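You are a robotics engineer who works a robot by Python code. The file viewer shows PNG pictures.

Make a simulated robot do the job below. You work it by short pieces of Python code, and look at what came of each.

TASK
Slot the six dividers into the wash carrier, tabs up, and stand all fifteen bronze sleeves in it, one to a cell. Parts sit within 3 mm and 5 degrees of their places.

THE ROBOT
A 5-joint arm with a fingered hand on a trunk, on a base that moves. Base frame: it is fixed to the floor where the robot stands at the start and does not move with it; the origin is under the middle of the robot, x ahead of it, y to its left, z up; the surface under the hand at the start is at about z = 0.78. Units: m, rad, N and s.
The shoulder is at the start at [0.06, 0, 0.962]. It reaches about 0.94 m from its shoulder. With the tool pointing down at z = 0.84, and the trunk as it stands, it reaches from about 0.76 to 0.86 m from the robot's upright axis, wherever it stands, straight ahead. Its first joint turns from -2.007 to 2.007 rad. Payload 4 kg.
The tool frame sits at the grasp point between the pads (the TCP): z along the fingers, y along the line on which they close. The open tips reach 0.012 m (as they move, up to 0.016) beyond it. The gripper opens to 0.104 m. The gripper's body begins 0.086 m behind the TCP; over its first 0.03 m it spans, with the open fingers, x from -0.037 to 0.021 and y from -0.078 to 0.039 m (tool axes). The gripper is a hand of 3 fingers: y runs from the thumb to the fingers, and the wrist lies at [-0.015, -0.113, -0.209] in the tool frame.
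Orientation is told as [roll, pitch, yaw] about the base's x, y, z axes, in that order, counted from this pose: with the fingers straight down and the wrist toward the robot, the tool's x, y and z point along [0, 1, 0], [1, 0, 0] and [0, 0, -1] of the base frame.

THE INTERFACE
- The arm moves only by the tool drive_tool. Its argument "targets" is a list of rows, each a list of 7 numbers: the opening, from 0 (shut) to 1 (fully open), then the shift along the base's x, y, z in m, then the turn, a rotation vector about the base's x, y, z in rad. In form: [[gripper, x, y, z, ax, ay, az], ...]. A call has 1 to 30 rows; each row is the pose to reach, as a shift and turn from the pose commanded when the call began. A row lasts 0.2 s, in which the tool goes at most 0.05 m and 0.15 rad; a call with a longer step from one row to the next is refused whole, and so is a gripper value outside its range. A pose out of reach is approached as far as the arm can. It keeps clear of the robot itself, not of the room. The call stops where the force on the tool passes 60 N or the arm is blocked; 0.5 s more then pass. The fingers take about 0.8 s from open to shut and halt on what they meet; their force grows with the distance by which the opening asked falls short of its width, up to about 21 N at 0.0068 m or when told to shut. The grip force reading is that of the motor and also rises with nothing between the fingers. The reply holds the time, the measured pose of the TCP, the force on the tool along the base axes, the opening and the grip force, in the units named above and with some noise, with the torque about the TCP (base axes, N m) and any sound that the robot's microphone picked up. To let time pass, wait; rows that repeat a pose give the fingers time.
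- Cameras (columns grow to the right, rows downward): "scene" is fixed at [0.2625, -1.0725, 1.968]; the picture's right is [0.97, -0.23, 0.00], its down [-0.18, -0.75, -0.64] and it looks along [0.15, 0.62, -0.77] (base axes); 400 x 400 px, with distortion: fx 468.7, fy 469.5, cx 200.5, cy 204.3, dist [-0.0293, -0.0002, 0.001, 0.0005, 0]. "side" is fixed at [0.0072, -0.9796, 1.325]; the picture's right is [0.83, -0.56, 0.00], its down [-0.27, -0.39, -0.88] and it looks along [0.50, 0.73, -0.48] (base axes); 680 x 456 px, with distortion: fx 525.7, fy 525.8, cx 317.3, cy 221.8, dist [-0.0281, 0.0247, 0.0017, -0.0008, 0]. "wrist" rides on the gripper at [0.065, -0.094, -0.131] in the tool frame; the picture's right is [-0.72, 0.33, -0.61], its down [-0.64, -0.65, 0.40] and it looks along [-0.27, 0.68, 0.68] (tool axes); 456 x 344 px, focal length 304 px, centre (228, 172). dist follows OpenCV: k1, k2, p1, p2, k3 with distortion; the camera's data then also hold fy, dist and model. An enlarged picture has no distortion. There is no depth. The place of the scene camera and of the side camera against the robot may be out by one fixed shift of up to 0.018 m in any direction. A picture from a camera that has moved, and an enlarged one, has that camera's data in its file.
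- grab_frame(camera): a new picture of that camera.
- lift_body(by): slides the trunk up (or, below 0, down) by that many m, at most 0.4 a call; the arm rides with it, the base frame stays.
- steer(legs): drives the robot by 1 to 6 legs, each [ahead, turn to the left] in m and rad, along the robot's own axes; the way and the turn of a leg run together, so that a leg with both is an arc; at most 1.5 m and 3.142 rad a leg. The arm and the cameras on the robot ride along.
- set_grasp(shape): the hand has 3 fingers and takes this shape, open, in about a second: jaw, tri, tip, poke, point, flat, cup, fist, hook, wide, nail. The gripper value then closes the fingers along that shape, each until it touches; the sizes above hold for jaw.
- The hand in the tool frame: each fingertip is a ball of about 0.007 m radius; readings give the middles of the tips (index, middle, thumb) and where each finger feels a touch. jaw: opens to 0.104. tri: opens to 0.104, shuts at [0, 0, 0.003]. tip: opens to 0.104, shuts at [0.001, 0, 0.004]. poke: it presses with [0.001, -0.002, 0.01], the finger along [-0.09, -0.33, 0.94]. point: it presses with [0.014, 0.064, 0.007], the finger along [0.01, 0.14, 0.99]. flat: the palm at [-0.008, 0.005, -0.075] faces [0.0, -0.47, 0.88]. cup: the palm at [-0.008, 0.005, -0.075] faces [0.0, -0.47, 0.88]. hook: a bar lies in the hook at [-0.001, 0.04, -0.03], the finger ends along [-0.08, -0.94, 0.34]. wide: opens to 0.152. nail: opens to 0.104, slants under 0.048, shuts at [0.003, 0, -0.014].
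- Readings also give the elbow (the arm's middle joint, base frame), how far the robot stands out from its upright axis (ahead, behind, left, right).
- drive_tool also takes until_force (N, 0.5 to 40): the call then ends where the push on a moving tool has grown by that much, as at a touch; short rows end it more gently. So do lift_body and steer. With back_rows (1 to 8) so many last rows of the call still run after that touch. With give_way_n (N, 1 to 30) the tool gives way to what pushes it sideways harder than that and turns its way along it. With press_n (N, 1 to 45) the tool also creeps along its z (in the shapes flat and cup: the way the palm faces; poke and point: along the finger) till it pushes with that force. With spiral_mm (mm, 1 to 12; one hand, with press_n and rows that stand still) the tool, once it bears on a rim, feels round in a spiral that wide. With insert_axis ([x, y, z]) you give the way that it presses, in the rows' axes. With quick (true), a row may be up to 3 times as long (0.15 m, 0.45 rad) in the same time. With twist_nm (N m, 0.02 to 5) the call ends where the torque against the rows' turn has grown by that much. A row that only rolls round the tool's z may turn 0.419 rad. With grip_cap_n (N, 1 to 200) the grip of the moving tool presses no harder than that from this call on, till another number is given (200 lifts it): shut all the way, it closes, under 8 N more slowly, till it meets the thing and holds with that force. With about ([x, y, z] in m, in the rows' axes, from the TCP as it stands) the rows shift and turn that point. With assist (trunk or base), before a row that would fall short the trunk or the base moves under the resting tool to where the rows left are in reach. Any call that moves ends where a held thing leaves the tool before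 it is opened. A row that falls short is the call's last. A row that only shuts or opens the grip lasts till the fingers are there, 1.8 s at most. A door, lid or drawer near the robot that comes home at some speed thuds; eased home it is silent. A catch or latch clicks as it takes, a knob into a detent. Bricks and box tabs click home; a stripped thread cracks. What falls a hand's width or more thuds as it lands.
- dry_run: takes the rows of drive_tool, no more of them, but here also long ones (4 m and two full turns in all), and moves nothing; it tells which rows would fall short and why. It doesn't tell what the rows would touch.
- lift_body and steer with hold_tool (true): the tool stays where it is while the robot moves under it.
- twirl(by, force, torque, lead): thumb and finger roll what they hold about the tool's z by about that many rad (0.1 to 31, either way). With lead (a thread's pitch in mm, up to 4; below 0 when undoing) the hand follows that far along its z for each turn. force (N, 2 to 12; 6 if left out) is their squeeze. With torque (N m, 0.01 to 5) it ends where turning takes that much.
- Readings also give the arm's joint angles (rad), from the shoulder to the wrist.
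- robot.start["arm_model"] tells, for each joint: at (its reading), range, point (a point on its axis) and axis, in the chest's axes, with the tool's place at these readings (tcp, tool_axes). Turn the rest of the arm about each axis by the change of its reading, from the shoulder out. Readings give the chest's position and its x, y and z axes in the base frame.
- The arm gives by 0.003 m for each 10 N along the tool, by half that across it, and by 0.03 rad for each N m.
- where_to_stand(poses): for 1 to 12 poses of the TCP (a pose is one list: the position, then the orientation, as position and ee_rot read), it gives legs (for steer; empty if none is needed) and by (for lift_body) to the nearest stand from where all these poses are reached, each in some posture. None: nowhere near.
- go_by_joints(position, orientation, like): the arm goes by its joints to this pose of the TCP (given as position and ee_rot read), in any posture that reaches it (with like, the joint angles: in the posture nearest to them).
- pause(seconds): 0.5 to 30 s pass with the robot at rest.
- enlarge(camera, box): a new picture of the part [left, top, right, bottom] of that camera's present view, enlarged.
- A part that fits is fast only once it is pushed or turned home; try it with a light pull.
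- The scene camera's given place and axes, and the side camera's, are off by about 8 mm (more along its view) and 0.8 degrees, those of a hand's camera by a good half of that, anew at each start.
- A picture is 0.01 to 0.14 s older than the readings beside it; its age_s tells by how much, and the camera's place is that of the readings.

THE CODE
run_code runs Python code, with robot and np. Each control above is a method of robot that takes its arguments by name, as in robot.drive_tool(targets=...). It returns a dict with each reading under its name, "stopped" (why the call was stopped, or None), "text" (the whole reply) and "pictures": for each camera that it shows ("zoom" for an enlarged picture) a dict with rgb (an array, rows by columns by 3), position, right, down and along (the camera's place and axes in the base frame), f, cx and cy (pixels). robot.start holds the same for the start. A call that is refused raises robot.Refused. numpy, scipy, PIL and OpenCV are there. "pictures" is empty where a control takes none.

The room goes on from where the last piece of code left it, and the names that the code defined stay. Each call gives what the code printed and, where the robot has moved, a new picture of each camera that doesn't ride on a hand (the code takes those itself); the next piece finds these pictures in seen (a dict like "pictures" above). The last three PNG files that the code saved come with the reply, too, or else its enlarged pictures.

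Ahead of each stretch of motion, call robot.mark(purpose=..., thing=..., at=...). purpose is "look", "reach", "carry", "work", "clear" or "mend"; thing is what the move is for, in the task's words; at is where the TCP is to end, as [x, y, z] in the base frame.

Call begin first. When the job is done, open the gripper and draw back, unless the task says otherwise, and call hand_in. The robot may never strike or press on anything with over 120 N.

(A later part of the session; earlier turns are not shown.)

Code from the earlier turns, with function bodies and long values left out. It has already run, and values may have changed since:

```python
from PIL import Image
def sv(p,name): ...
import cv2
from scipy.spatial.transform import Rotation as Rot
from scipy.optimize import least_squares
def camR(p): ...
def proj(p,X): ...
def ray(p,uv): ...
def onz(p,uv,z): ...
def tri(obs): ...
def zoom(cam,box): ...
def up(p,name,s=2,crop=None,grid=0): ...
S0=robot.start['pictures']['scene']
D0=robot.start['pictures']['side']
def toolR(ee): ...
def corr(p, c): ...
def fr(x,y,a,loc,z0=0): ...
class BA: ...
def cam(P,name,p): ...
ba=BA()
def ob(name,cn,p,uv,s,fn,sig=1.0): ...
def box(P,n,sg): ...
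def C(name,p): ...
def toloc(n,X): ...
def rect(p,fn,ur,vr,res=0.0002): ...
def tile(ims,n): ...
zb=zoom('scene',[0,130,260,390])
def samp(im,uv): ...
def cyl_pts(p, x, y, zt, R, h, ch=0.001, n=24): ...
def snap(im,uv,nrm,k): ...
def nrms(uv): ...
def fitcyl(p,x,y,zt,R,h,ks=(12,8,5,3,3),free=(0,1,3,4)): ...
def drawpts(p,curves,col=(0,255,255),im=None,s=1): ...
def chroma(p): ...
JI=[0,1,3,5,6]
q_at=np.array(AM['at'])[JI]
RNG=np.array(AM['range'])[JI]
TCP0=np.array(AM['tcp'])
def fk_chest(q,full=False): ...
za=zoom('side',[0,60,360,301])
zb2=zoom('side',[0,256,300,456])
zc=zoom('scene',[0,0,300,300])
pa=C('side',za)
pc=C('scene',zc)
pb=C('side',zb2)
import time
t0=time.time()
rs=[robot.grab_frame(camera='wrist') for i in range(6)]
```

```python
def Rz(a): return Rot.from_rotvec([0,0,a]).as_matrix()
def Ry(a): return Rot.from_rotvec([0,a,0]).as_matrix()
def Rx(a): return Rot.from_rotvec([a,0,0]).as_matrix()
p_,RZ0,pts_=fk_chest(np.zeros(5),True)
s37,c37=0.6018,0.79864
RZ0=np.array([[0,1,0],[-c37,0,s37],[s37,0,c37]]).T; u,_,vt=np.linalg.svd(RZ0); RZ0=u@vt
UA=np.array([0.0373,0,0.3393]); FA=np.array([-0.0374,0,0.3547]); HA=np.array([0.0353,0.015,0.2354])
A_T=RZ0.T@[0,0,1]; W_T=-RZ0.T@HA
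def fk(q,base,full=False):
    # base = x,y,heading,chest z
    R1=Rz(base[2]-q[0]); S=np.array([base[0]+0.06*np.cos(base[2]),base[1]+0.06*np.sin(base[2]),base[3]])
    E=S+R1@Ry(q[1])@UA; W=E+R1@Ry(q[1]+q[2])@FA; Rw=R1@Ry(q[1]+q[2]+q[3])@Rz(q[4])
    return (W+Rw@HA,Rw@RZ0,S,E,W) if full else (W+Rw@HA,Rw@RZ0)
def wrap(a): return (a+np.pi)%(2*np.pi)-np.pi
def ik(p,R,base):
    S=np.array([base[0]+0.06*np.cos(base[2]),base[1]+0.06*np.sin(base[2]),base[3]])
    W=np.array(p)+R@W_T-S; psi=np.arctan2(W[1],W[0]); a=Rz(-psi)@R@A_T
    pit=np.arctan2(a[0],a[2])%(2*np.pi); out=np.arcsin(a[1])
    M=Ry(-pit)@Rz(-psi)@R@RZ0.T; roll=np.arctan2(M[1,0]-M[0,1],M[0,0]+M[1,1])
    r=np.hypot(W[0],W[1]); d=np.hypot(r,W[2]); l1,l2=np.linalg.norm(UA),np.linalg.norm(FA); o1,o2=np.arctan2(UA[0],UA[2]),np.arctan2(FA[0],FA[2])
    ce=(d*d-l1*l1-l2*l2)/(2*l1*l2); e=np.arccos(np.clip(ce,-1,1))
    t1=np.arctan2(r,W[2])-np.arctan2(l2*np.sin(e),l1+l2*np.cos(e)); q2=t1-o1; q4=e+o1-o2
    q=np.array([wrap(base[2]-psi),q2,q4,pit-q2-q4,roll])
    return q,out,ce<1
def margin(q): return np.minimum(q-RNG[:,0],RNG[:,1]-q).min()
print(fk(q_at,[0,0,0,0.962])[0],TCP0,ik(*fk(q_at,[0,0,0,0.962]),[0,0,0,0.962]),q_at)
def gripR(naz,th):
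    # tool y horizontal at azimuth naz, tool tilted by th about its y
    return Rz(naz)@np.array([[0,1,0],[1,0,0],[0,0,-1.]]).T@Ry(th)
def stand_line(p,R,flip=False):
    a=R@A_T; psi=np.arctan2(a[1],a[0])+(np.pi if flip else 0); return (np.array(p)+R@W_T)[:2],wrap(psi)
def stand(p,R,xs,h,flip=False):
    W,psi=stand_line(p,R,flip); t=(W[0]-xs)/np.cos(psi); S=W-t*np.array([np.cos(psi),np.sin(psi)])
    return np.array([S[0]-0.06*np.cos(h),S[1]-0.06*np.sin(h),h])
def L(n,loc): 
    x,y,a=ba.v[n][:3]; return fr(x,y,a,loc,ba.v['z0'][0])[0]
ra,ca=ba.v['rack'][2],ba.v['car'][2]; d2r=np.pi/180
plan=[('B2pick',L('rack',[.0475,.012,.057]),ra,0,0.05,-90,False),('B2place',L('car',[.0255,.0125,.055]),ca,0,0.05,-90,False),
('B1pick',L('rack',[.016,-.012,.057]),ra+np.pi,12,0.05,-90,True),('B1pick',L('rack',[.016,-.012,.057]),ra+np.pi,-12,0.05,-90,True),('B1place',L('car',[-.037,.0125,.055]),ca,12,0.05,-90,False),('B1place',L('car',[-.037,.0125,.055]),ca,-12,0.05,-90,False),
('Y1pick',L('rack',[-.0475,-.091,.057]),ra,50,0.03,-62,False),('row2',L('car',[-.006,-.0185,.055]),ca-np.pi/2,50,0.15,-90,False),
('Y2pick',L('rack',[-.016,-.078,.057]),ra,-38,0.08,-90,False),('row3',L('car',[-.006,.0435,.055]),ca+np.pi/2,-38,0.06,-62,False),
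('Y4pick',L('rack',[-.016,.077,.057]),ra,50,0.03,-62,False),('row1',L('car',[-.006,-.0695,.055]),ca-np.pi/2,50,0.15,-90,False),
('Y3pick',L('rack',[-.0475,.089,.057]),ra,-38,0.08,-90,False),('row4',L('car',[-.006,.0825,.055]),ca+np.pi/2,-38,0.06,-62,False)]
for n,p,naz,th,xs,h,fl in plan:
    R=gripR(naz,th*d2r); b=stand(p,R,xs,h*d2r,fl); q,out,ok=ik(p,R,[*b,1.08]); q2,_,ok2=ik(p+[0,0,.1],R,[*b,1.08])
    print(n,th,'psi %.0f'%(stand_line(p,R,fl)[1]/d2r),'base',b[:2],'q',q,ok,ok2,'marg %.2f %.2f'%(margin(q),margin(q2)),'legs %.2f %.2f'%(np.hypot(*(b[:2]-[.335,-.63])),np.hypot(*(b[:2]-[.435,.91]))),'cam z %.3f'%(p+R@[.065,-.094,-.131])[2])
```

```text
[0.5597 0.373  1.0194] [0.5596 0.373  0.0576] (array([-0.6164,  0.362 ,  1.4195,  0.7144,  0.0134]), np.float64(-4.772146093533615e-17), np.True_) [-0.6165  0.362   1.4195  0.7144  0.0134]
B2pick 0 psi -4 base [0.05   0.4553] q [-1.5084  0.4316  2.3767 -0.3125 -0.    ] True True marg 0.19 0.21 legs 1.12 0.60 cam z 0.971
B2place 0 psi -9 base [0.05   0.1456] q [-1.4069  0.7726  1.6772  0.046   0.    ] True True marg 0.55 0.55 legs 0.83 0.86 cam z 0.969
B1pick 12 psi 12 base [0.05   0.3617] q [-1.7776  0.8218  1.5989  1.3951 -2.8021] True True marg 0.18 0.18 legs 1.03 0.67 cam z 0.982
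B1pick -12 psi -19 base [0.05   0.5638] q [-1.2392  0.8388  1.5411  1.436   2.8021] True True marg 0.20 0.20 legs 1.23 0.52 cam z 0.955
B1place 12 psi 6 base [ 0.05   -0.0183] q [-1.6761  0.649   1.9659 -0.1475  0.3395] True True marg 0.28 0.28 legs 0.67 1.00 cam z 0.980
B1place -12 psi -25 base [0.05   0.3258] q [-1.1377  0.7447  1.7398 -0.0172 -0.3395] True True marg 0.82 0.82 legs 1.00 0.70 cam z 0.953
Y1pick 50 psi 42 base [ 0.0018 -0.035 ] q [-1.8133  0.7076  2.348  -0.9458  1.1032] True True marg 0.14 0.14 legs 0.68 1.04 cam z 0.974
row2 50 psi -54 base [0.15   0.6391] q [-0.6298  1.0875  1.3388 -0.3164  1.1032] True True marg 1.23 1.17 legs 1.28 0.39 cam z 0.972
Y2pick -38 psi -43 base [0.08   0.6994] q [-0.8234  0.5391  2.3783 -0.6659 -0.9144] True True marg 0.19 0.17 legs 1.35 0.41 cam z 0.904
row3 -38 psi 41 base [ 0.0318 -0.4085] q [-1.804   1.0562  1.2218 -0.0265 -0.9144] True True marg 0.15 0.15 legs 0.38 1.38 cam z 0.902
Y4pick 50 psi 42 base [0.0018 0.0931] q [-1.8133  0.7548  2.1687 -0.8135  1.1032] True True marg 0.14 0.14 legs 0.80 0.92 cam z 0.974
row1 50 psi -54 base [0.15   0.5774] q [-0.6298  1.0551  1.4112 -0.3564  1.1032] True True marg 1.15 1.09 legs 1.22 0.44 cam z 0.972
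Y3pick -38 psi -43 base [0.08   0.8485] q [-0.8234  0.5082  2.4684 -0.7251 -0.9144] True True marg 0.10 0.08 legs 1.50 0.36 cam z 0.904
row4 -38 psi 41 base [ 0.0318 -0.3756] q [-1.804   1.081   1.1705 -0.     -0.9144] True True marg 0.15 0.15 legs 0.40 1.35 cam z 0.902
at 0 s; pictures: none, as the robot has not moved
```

```python
st=robot.start; LOG=[]
def upd(r,show=True):
    global st
    st=r; LOG.append({k:v for k,v in r.items() if k!='pictures'})
    if show:
        print('stop:',r['stopped'],'| t',r['time'],'p',r['position'],'rot',r['ee_rot'],'F',r['wrist_force'],'M',r['moment'],'w',r['grip_width'],'gf',r['grip_force'])
        std={'stopped','text','time','position','ee_rot','wrist_force','moment','grip_width','grip_force','shape','fingertips','joint angles','elbow','trunk travel left (down, up)','robot x, y, heading','stands out','chest position','chest axes','pictures'}
        ex={k:v for k,v in r.items() if k not in std}
        if ex: print('   ',ex)
    return r
def pose(r=None):
    r=r or st; return np.array(r['position']),toolR(r['ee_rot'])
def qnow(r=None): return np.array((r or st)['joint angles'])[JI]
def basenow(r=None):
    r=r or st; c=r['chest position']; a=r['chest axes'][0]; return np.array([c[0],c[1],np.arctan2(a[1],a[0]),c[2]])
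def tipsw(r=None):
    r=r or st; p,R=pose(r); return np.array(r['fingertips'])@R.T+p
def zoomat(camn,X,half=None):
    p=C(camn,S0 if camn=='scene' else D0); u=proj(p,X).mean(0)
    w,h,Wd,Hd=(66,66,400,400) if camn=='scene' else (114,76,680,456)
    if half: w,h=int(w*half),int(h*half)
    x0=int(np.clip(u[0]-w/2,0,Wd-w)); y0=int(np.clip(u[1]-h/2,0,Hd-h)); return zoom(camn,[x0,y0,x0+w,y0+h])
def wrist(): return robot.grab_frame(camera='wrist')['pictures']['wrist']
robot.mark(purpose='reach',thing='first blue divider',at=[0.491,0.383,0.84])
r=upd(robot.steer(legs=[[0,-1.571]])); print(r['text'])
print(basenow(),fk(qnow(),basenow())[0])
W1=wrist(); st1=st; t1=tipsw(); h1a=zoomat('scene',t1); h1b=zoomat('side',t1,1.6)
up(W1,'a.png',2)
for p,n,fn in((h1a,'scene','b.png'),(h1b,'side','c.png')):
    print(proj(C(n,p),t1)*2); up(p,fn,2)
```

```text
stop: None | t 4.3 p [0.3802, -0.5549, 1.0196] rot [0.008, -0.001, -0.953] F [0.3, 0.3, 0.0] M [-0.03, 0.02, -0.02] w 0.1036 gf 0.0
time: 4.3
position: [0.3802, -0.5549, 1.0196]
ee_rot: [0.008, -0.001, -0.953]
wrist_force: [0.3, 0.3, 0.0]
moment: [-0.03, 0.02, -0.02]
grip_width: 0.1036
grip_force: 0.0
shape: jaw
fingertips: [[0.0061, 0.0575, 0.0029], [-0.0109, 0.0593, 0.0035], [-0.0005, -0.0594, 0.0022]]
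joint angles: [-0.616, 0.361, 0.0, 1.421, 0.0, 0.714, 0.014]
elbow: [0.0913, -0.1841, 1.2696]
trunk travel left (down, up): [-0.475, 0.515]
robot x, y, heading: [0.0021, -0.0011, -1.554]
stands out: [0.633, 0.286, 0.422, 0.326]
chest position: [0.0003, 0.0005, 0.962]
chest axes: [[0.0127, -0.9999, -0.0001], [0.9999, 0.0127, -0.0001], [0.0001, -0.0001, 1.0]]
[ 0.0003  0.0005 -1.5581  0.962 ] [ 0.38   -0.5543  1.0193]
[[582.6128 499.1798]
 [530.1822 569.3772]
 [ 95.0789 156.9778]]
[[917.2352 477.9972]
 [908.8513 533.4266]
 [209.5002 375.7854]]
at 4 s; pictures: scene, side, a.png, b.png, c.png
```

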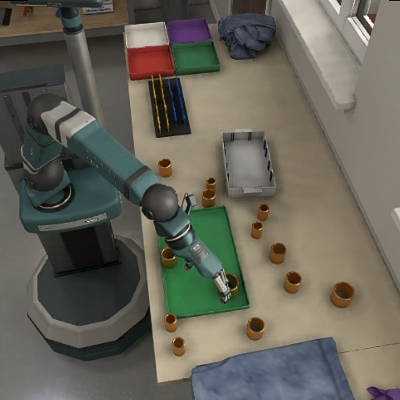

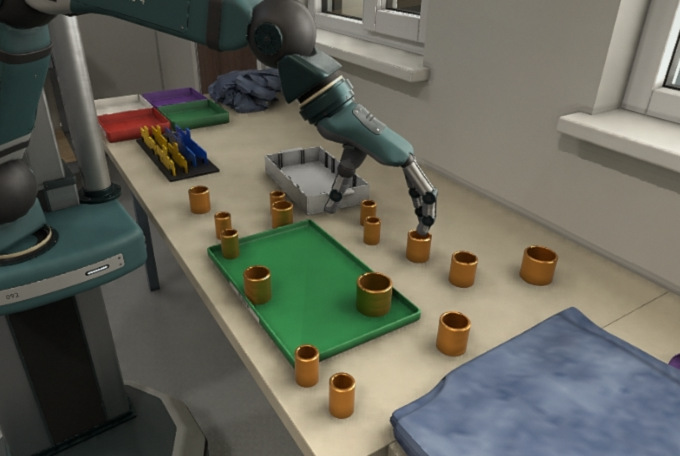

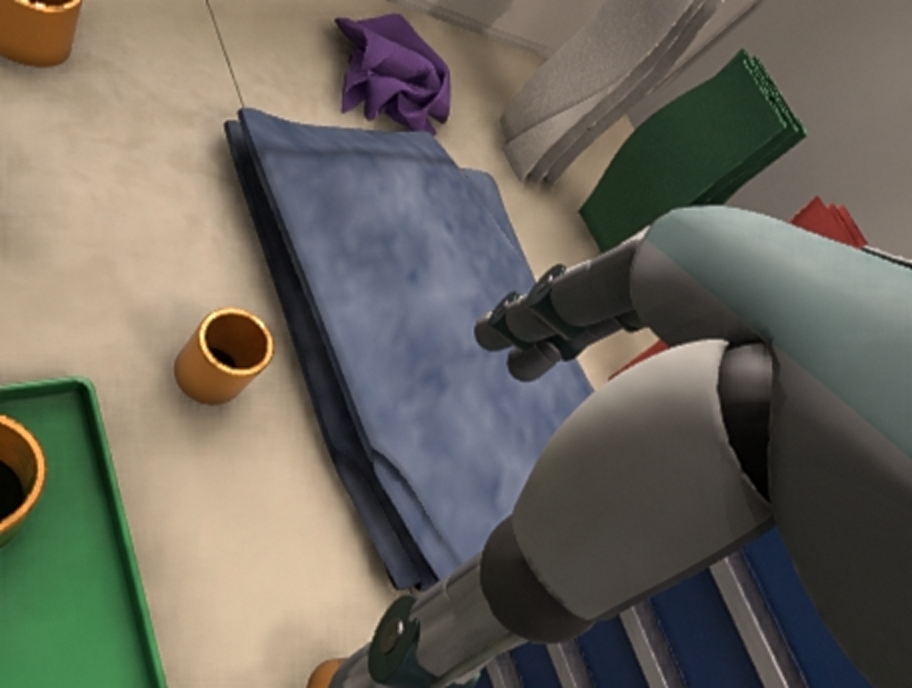

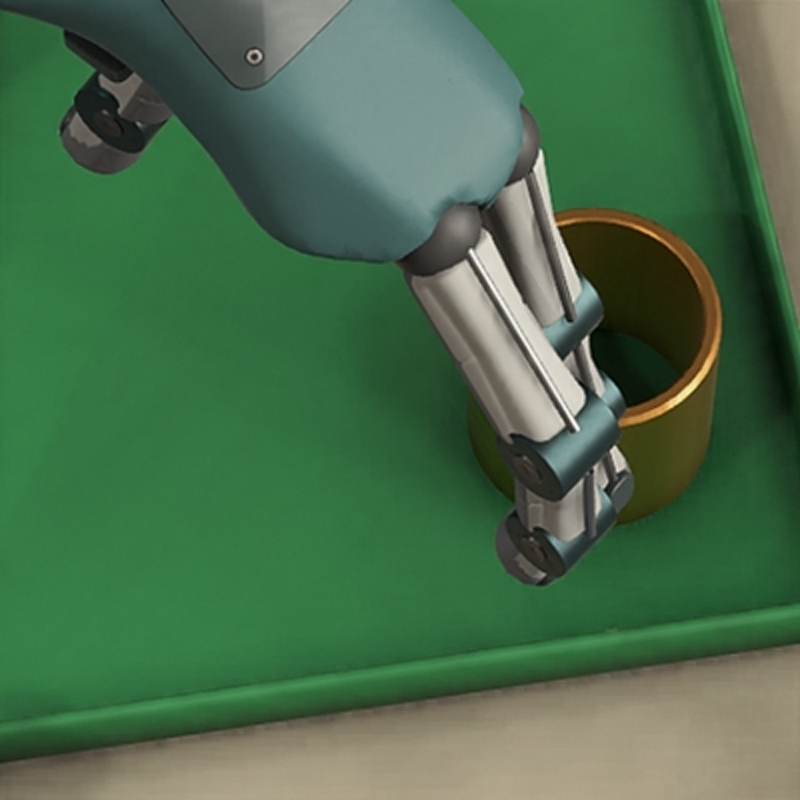

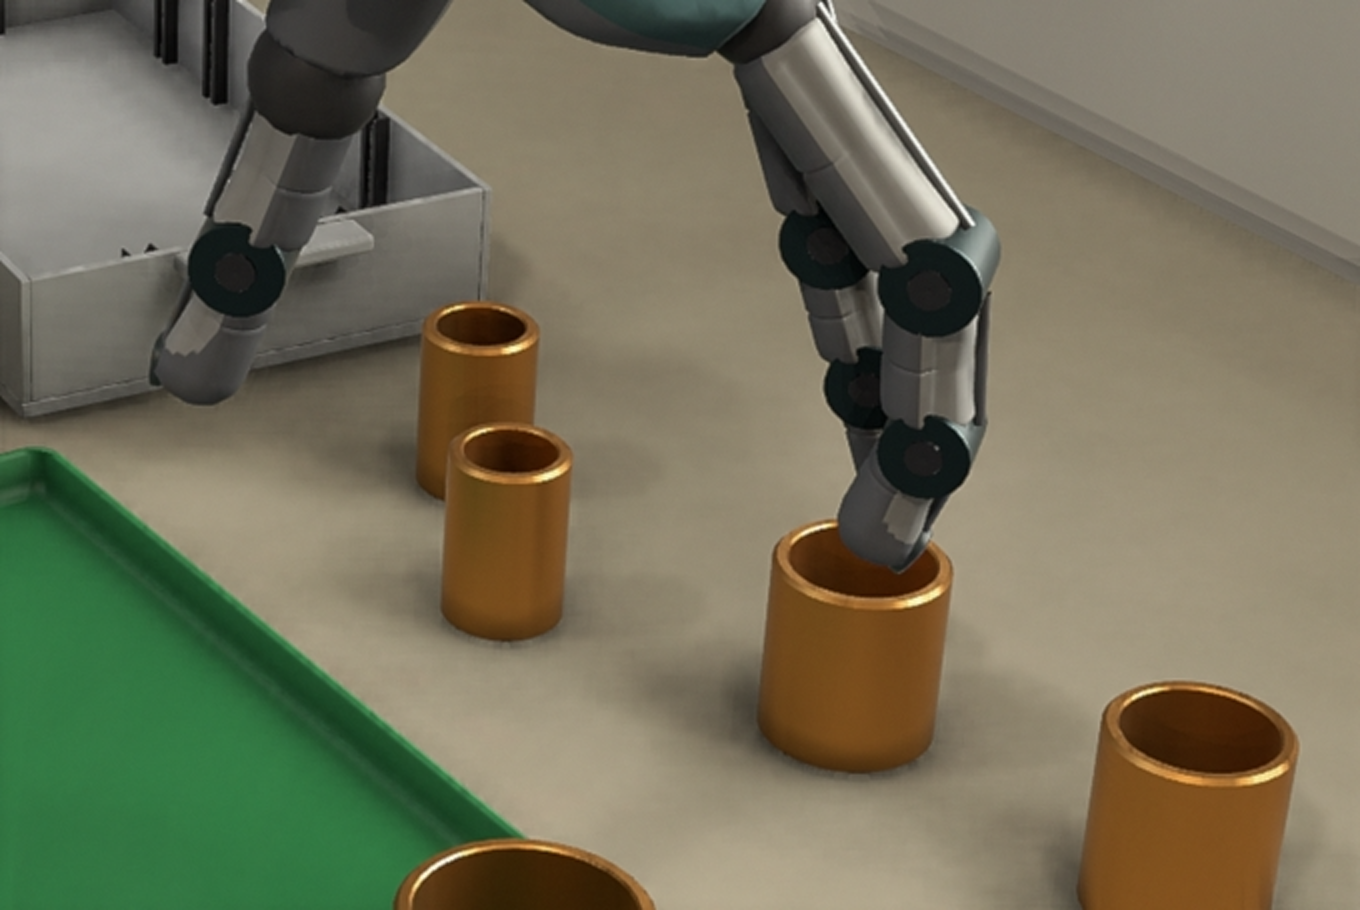

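```python
W1z=[zoom('wrist',b) for b in ([70,140,170,215],[215,130,315,205],[0,0,100,75],[0,195,100,270])]
Image.fromarray(tile([z['rgb'] for z in W1z],2).astype(np.uint8)).save('a.png')
def drive_to_line(p,R,flip=False,b=None):
    b=basenow() if b is None else b
    W,psi=stand_line(p,R,flip); n=np.array([-np.sin(psi),np.cos(psi)]); hd=np.array([np.cos(b[2]),np.sin(b[2])])
    return ((W-b[:2]-0.06*hd)@n)/(hd@n)
d=drive_to_line(L('rack',[.0475,.012,.057]),gripR(ra,0)); print(d)
r=upd(robot.steer(legs=[[float(d),0]])); print(basenow())
W2=wrist(); st2=st; t2=tipsw(); h2a=zoomat('scene',t2); h2b=zoomat('side',t2,1.2)
up(W2,'b.png',2)
print(proj(C('scene',h2a),t2)*2,proj(C('side',h2b),t2)*2)
Image.fromarray(np.hstack([np.pad(cv2.resize(h2a['rgb'],None,fx=2,fy=2,interpolation=2),((0,h2b['rgb'].shape[0]*2-800),(0,0),(0,0))),cv2.resize(h2b['rgb'],None,fx=2,fy=2,interpolation=2)[:,200:1100]]).astype(np.uint8)).save('c.png')
```

```text
-0.4582945075608002
stop: None | t 7.2 p [0.3754, -0.0972, 1.0197] rot [0.007, 0.001, -0.951] F [-0.3, 0.4, 0.4] M [-0.02, -0.01, -0.02] w 0.1036 gf 0.1
[-0.0064  0.458  -1.5561  0.9631]
[[543.2625 458.6491]
 [499.0909 503.2675]
 [173.2164 245.1317]] [[886.8862 470.9308]
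 [852.5843 503.8394]
 [315.0066 410.1028]]
at 7 s; pictures: scene, side, a.png, b.png, c.png
```

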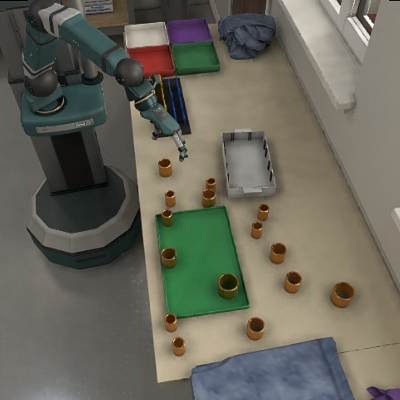

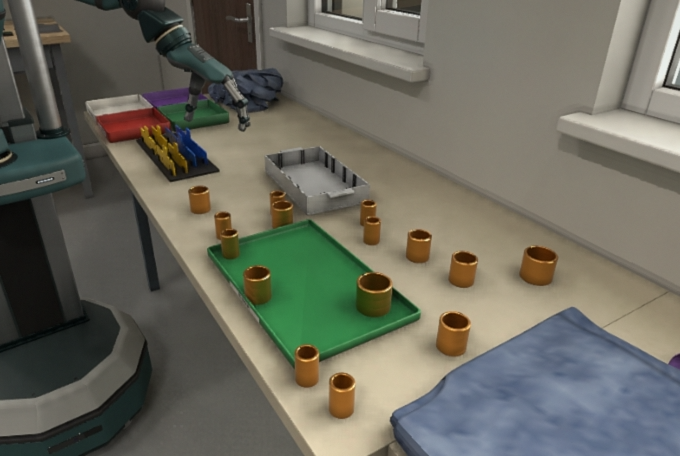

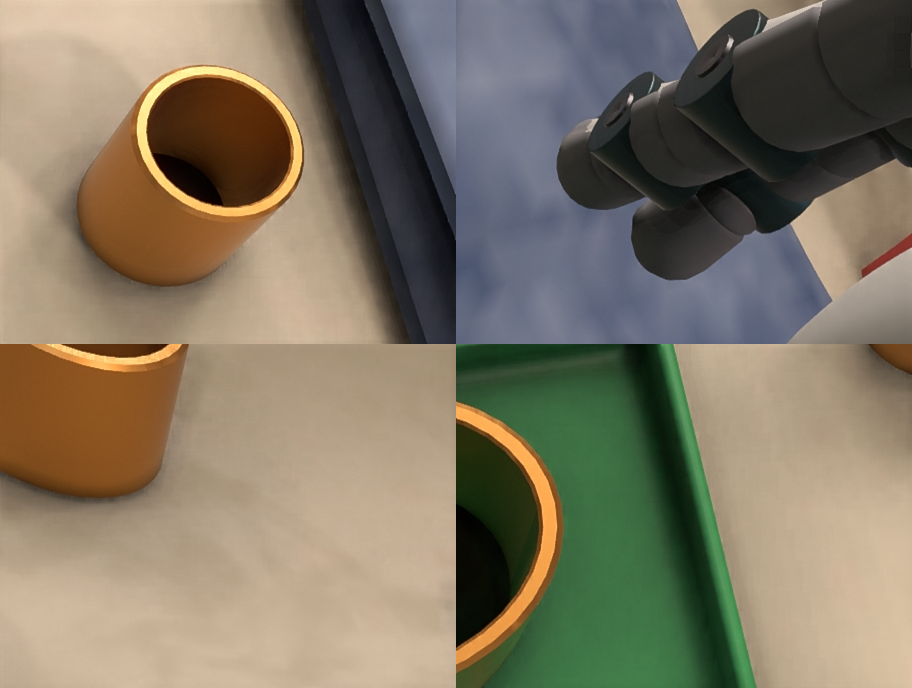

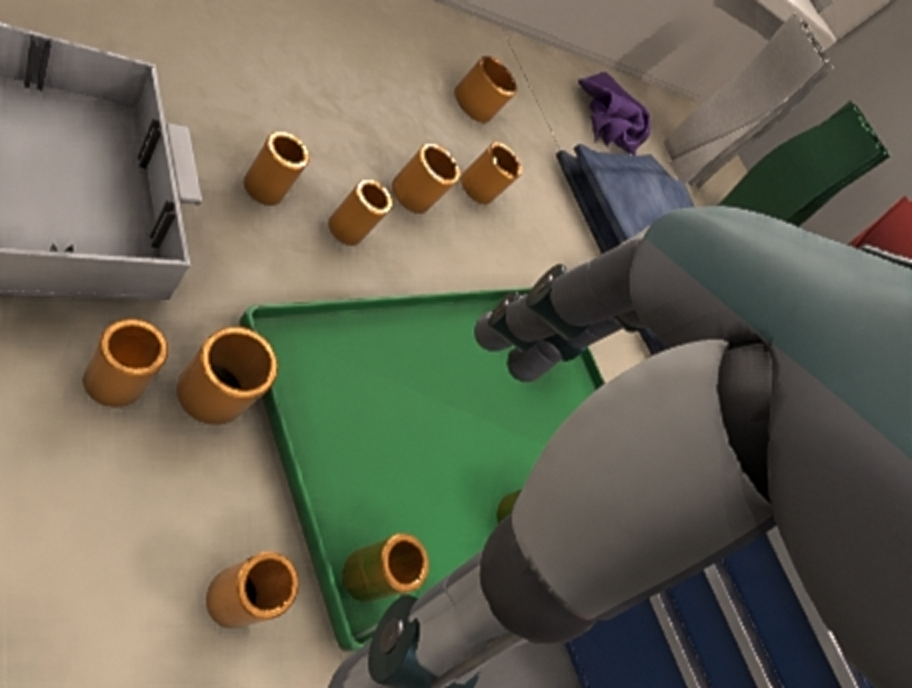

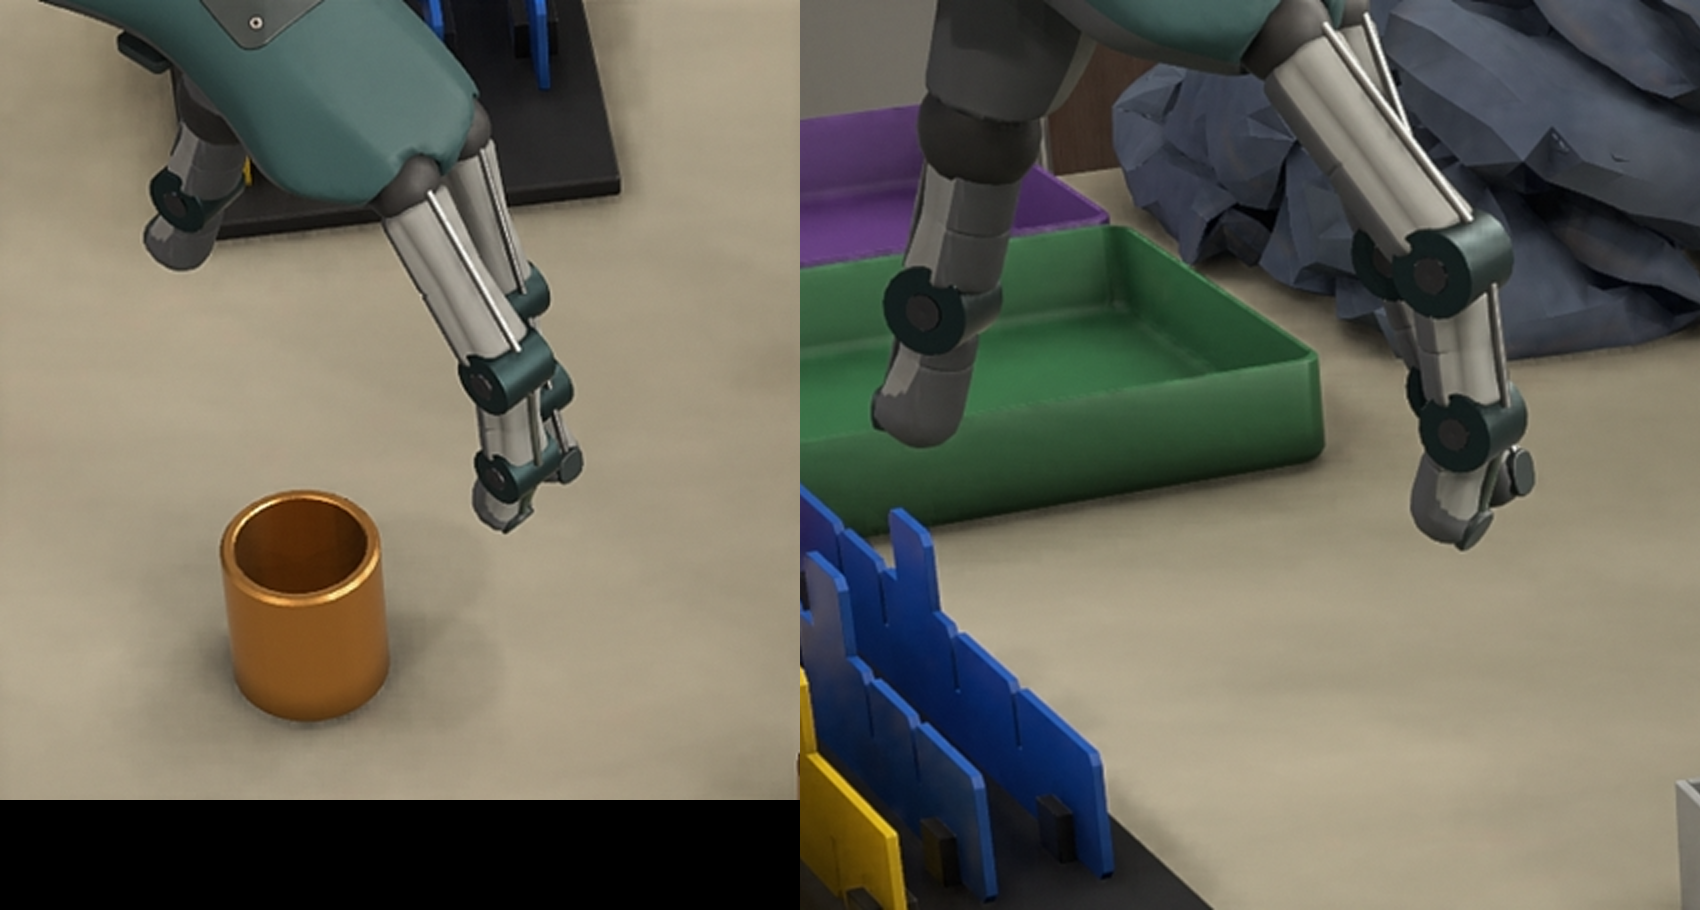

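```python
def mosaic(n=3):
    w=wrist(); out=np.zeros((344*n,456*n,3),np.float32); f=w['f']*n; cx,cy=w['cx']*n,w['cy']*n; tl=[]
    xs=np.linspace(0,456,n+1); ys=np.linspace(0,344,n+1)
    for j in range(n):
        for i in range(n):
            z=zoom('wrist',[max(xs[i]-2,0),max(ys[j]-2,0),min(xs[i+1]+2,456),min(ys[j+1]+2,344)]); tl.append(z)
            X,Y=np.meshgrid(np.arange(int(xs[i]*n),int(round(xs[i+1]*n)))+.5,np.arange(int(round(ys[j]*n)),int(round(ys[j+1]*n)))+.5)
            d=np.stack([(X-cx)/f,(Y-cy)/f,np.ones_like(X)],-1)@camR(w)@camR(z).T
            u=(d[...,0]/d[...,2]*z['f']+z['cx']-.5).astype(np.float32); v=(d[...,1]/d[...,2]*z['f']+z['cy']-.5).astype(np.float32)
            out[int(round(ys[j]*n)):int(round(ys[j+1]*n)),int(xs[i]*n):int(round(xs[i+1]*n))]=cv2.remap(np.asarray(z['rgb']).astype(np.uint8),u,v,cv2.INTER_CUBIC,borderMode=cv2.BORDER_REPLICATE)
    m={k:w[k] for k in('position','right','down','along')}; m.update(f=f,cx=cx,cy=cy,rgb=out.astype(np.uint8)); return m
M2=mosaic(3); sv(M2,'a.png')
print({k:v for k,v in W1z[0].items() if k!='rgb'})
```

```text
{'position': array([ 0.3771, -0.4413,  1.1514]), 'right': array([-0.4006, -0.6851,  0.6084]), 'down': array([-0.8982,  0.1624, -0.4085]), 'along': array([ 0.181 , -0.7101, -0.6804]), 'f': 1384.2, 'cx': 720.5, 'cy': 146.9, 'age_s': 0.135}
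at 7 s; pictures: a.png
```

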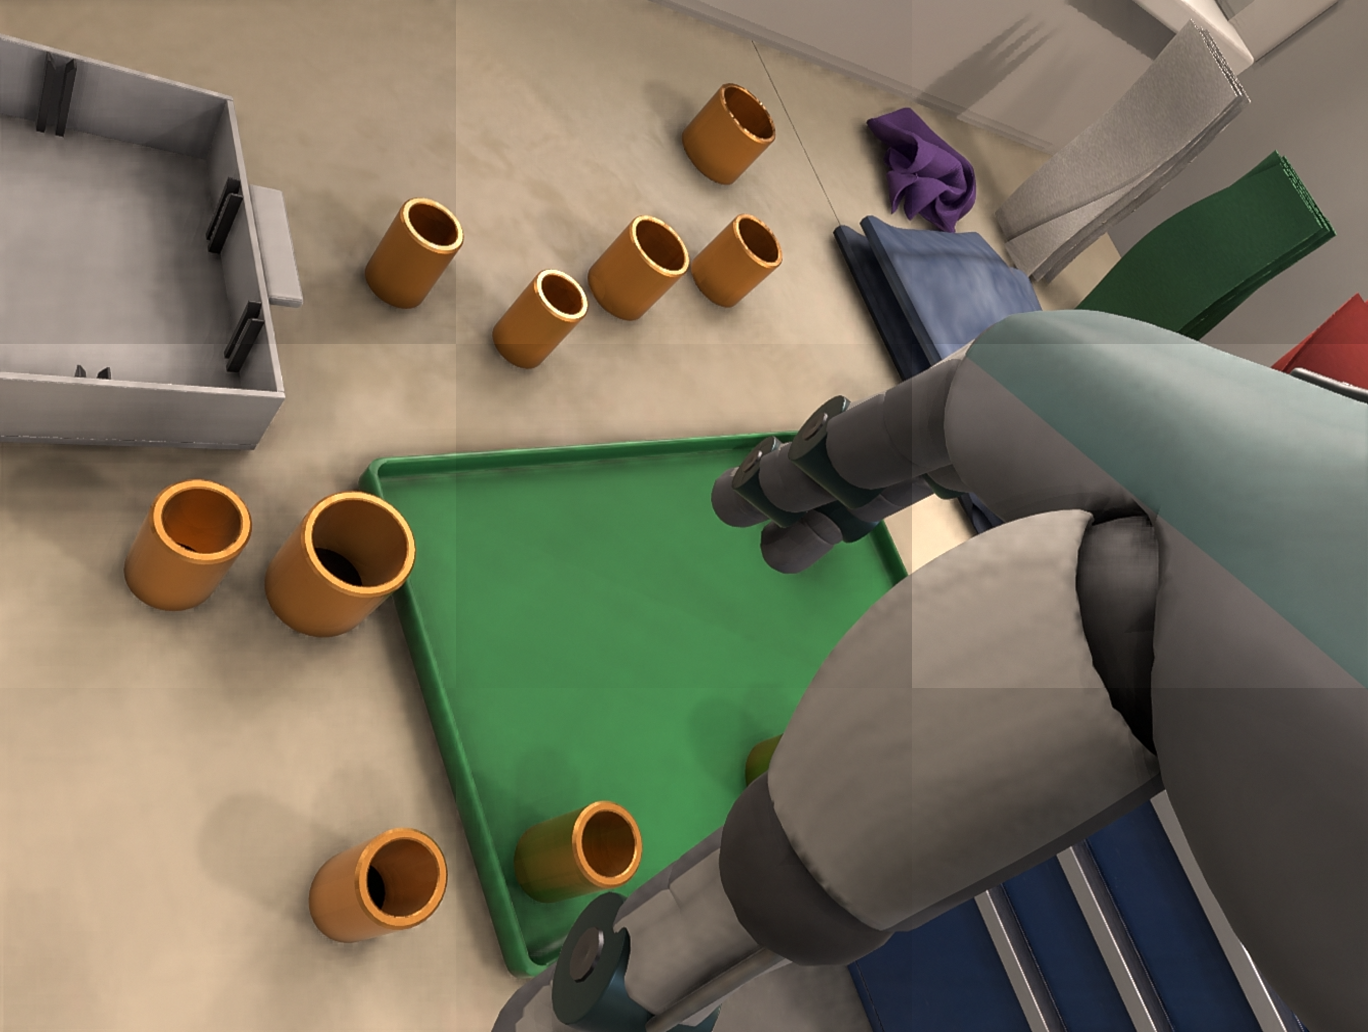

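```python
def mosaic(n=3):
    w=wrist(); out=np.zeros((344*n,456*n,3),np.float32); f=w['f']*n; cx,cy=w['cx']*n,w['cy']*n
    big=cv2.resize(np.asarray(w['rgb']).astype(np.uint8),None,fx=n,fy=n,interpolation=cv2.INTER_CUBIC).astype(np.float32)
    xs=np.linspace(0,456,n+1); ys=np.linspace(0,344,n+1)
    for j in range(n):
        for i in range(n):
            z=zoom('wrist',[max(xs[i]-2,0),max(ys[j]-2,0),min(xs[i+1]+2,456),min(ys[j+1]+2,344)])
            sx=slice(int(round(xs[i]*n)),int(round(xs[i+1]*n))); sy=slice(int(round(ys[j]*n)),int(round(ys[j+1]*n)))
            X,Y=np.meshgrid(np.arange(sx.start,sx.stop)+.5,np.arange(sy.start,sy.stop)+.5)
            d=np.stack([(X-cx)/f,(Y-cy)/f,np.ones_like(X)],-1)@camR(w)@camR(z).T
            u=(d[...,0]/d[...,2]*z['f']+z['cx']-.5).astype(np.float32); v=(d[...,1]/d[...,2]*z['f']+z['cy']-.5).astype(np.float32)
            t=cv2.remap(np.asarray(z['rgb']).astype(np.uint8),u,v,cv2.INTER_CUBIC,borderMode=cv2.BORDER_REPLICATE).astype(np.float32)
            g=(cv2.GaussianBlur(big[sy,sx],(0,0),25)+4)/(cv2.GaussianBlur(t,(0,0),25)+4)
            out[sy,sx]=t*g
    m={k:w[k] for k in('position','right','down','along')}; m.update(f=f,cx=cx,cy=cy,rgb=np.clip(out,0,255).astype(np.uint8)); return m
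PD=np.pi-np.arcsin(s37)  # pitch of the roll axis with the tool straight down
def Sof(b): return np.array([b[0]+0.06*np.cos(b[2]),b[1]+0.06*np.sin(b[2]),b[3]])
def feas(p,pit,roll,b):
    d=np.array(p)-Sof(b); M=Ry(pit)@Rz(roll); o=M@HA
    psi=np.arctan2(d[1],d[0])-np.arcsin(o[1]/np.hypot(d[0],d[1])); return Rz(psi)@M@RZ0
def pr_of(p,R,b):
    q,_,_=ik(p,R,b); return q[1]+q[2]+q[3],q[4]
def solve_pr(p,b,fn,x0):
    r=least_squares(lambda x:fn(feas(p,x[0],x[1],b)),x0); return r.x
def grip_pr(p,naz,b,x0=None):
    n=np.array([np.cos(naz),np.sin(naz),0]); return solve_pr(p,b,lambda R:R[:,1]-n,x0 if x0 is not None else [PD,0])
def blend(way,rad):
    # way: array of states (x,y,z,pitch,roll,grip); corners rounded with quadratic curves
    way=np.array(way,float); out=[way[0]]; t=np.linspace(0,1,41)[1:,None]; cur=way[0]
    rad=np.broadcast_to(rad,(max(len(way)-2,1),))
    for i in range(1,len(way)-1):
        l0=np.linalg.norm(way[i,:3]-way[i-1,:3])+1e-9; l1=np.linalg.norm(way[i+1,:3]-way[i,:3])+1e-9
        f0=min(rad[i-1]/l0,0.5 if i>1 else 0.9); f1=min(rad[i-1]/l1,0.5 if i<len(way)-2 else 0.9)
        a=way[i]+(way[i-1]-way[i])*f0; c=way[i]+(way[i+1]-way[i])*f1
        out+=list(cur+(a-cur)*t); out+=list((1-t)**2*a+2*t*(1-t)*way[i]+t*t*c); cur=c
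    out+=list(cur+(way[-1]-cur)*t); return np.array(out)
GR=1.0
def state():
    p,R=pose(); return np.r_[p,pr_of(p,R,basenow()),GR]
def plan_rows(way,rad=0.04,v=0.04,w=0.12,hold=0,nmin=2,ease=1.5):
    b=basenow(); s0=state(); P_=blend([s0]+[np.array(x,float) for x in way],rad)
    Rs=Rot.from_matrix([feas(s[:3],s[3],s[4],b) for s in P_])
    c=np.maximum(np.linalg.norm(np.diff(P_[:,:3],axis=0),axis=1)/v,(Rs[1:]*Rs[:-1].inv()).magnitude()/w)+1e-6
    cs=np.r_[0,np.cumsum(c)]; N=max(int(np.ceil(cs[-1]+ease)),nmin)
    k=np.arange(N)+.5; prof=np.minimum(1,np.minimum(k,N-k)/max(ease,.5)); u=np.cumsum(prof)/prof.sum()*cs[-1]
    S=np.stack([np.interp(u,cs,P_[:,j]) for j in range(6)],1); R0_=Rs[0].as_matrix(); rows=[]; mg=9
    for s in S:
        R=feas(s[:3],s[3],s[4],b); q,_,ok=ik(s[:3],R,b); mg=min(mg,margin(q) if ok else -9)
        rows.append([float(np.clip(s[5],0,1)),*map(float,s[:3]-s0[:3]),*map(float,Rot.from_matrix(R@R0_.T).as_rotvec())])
    return rows+[rows[-1]]*hold,mg
def go(way,rad=0.04,v=0.04,w=0.12,hold=0,nmin=2,ease=1.5,show=True,**kw):
    global GR
    rows,mg=plan_rows(way,rad,v,w,hold,nmin,ease)
    assert mg>0.0,('joint margin',mg); assert len(rows)<=30,len(rows)
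    r=upd(robot.drive_tool(targets=rows,**kw),show); GR=rows[-1][0]
    if show: print('    rows',len(rows),'margin %.2f'%mg,'err mm',(pose()[0]-np.array(way[-1][:3]))*1000,'pitch/roll err',state()[3:5]-np.array(way[-1][3:5]),'chest z',basenow()[3])
    return r
pB2=L('rack',[.0475,.012,.057]); pre=pB2+[0,0,0.075]; prr=grip_pr(pre,ra,basenow()); print(pre,prr)
way=[[*(pre+[0,-0.03,0.05]),*prr,0.25],[*pre,*prr,0.2]]
rows,mg=plan_rows(way,0.08); print(len(rows),mg); print(robot.dry_run(targets=rows)['text'])
robot.mark(purpose='reach',thing='first blue divider',at=[float(x) for x in pre])
r=go(way,0.08); print(r['fingertips'])
M3=mosaic(3); st3=st; sv(M3,'a.png')
t3=tipsw(); h3a=zoomat('scene',t3-[0,0,.03]); h3b=zoomat('side',t3-[0,0,.03]); up(h3a,'b.png',2); up(h3b,'c.png',2)
print(proj(C('scene',h3a),t3)*2,proj(C('side',h3b),t3)*2)
```

```text
[0.4907 0.3828 0.9154] [2.4958 0.0019]
15 0.32645418924894026
every row is in reach
fingertips at the last pose, as now bent (base frame): [[0.548, 0.386, 0.912], [0.548, 0.369, 0.911], [0.431, 0.388, 0.913]]
stop: None | t 10.8 p [0.4896, 0.3836, 0.9158] rot [0.001, 0.002, -0.063] F [0.2, 0.5, 0.3] M [-0.01, 0.02, -0.01] w 0.0198 gf 0.1
    {"joints allow a turn about the tool's z of": [0.0, 0.0]}
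    rows 15 margin 0.33 err mm [-1.1478  0.7676  0.4037] pitch/roll err [0.002  0.0029] chest z 0.9631
[[0.0057, 0.0175, 0.0044], [-0.0114, 0.0175, 0.0033], [0.0003, -0.0184, 0.0035]]
[[433.1986 308.7431]
 [440.3362 338.489 ]
 [320.1981 328.1661]] [[714.9801 325.4617]
 [738.6524 339.0215]
 [568.8138 349.9906]]
at 11 s; pictures: scene, side, a.png, b.png, c.png
```

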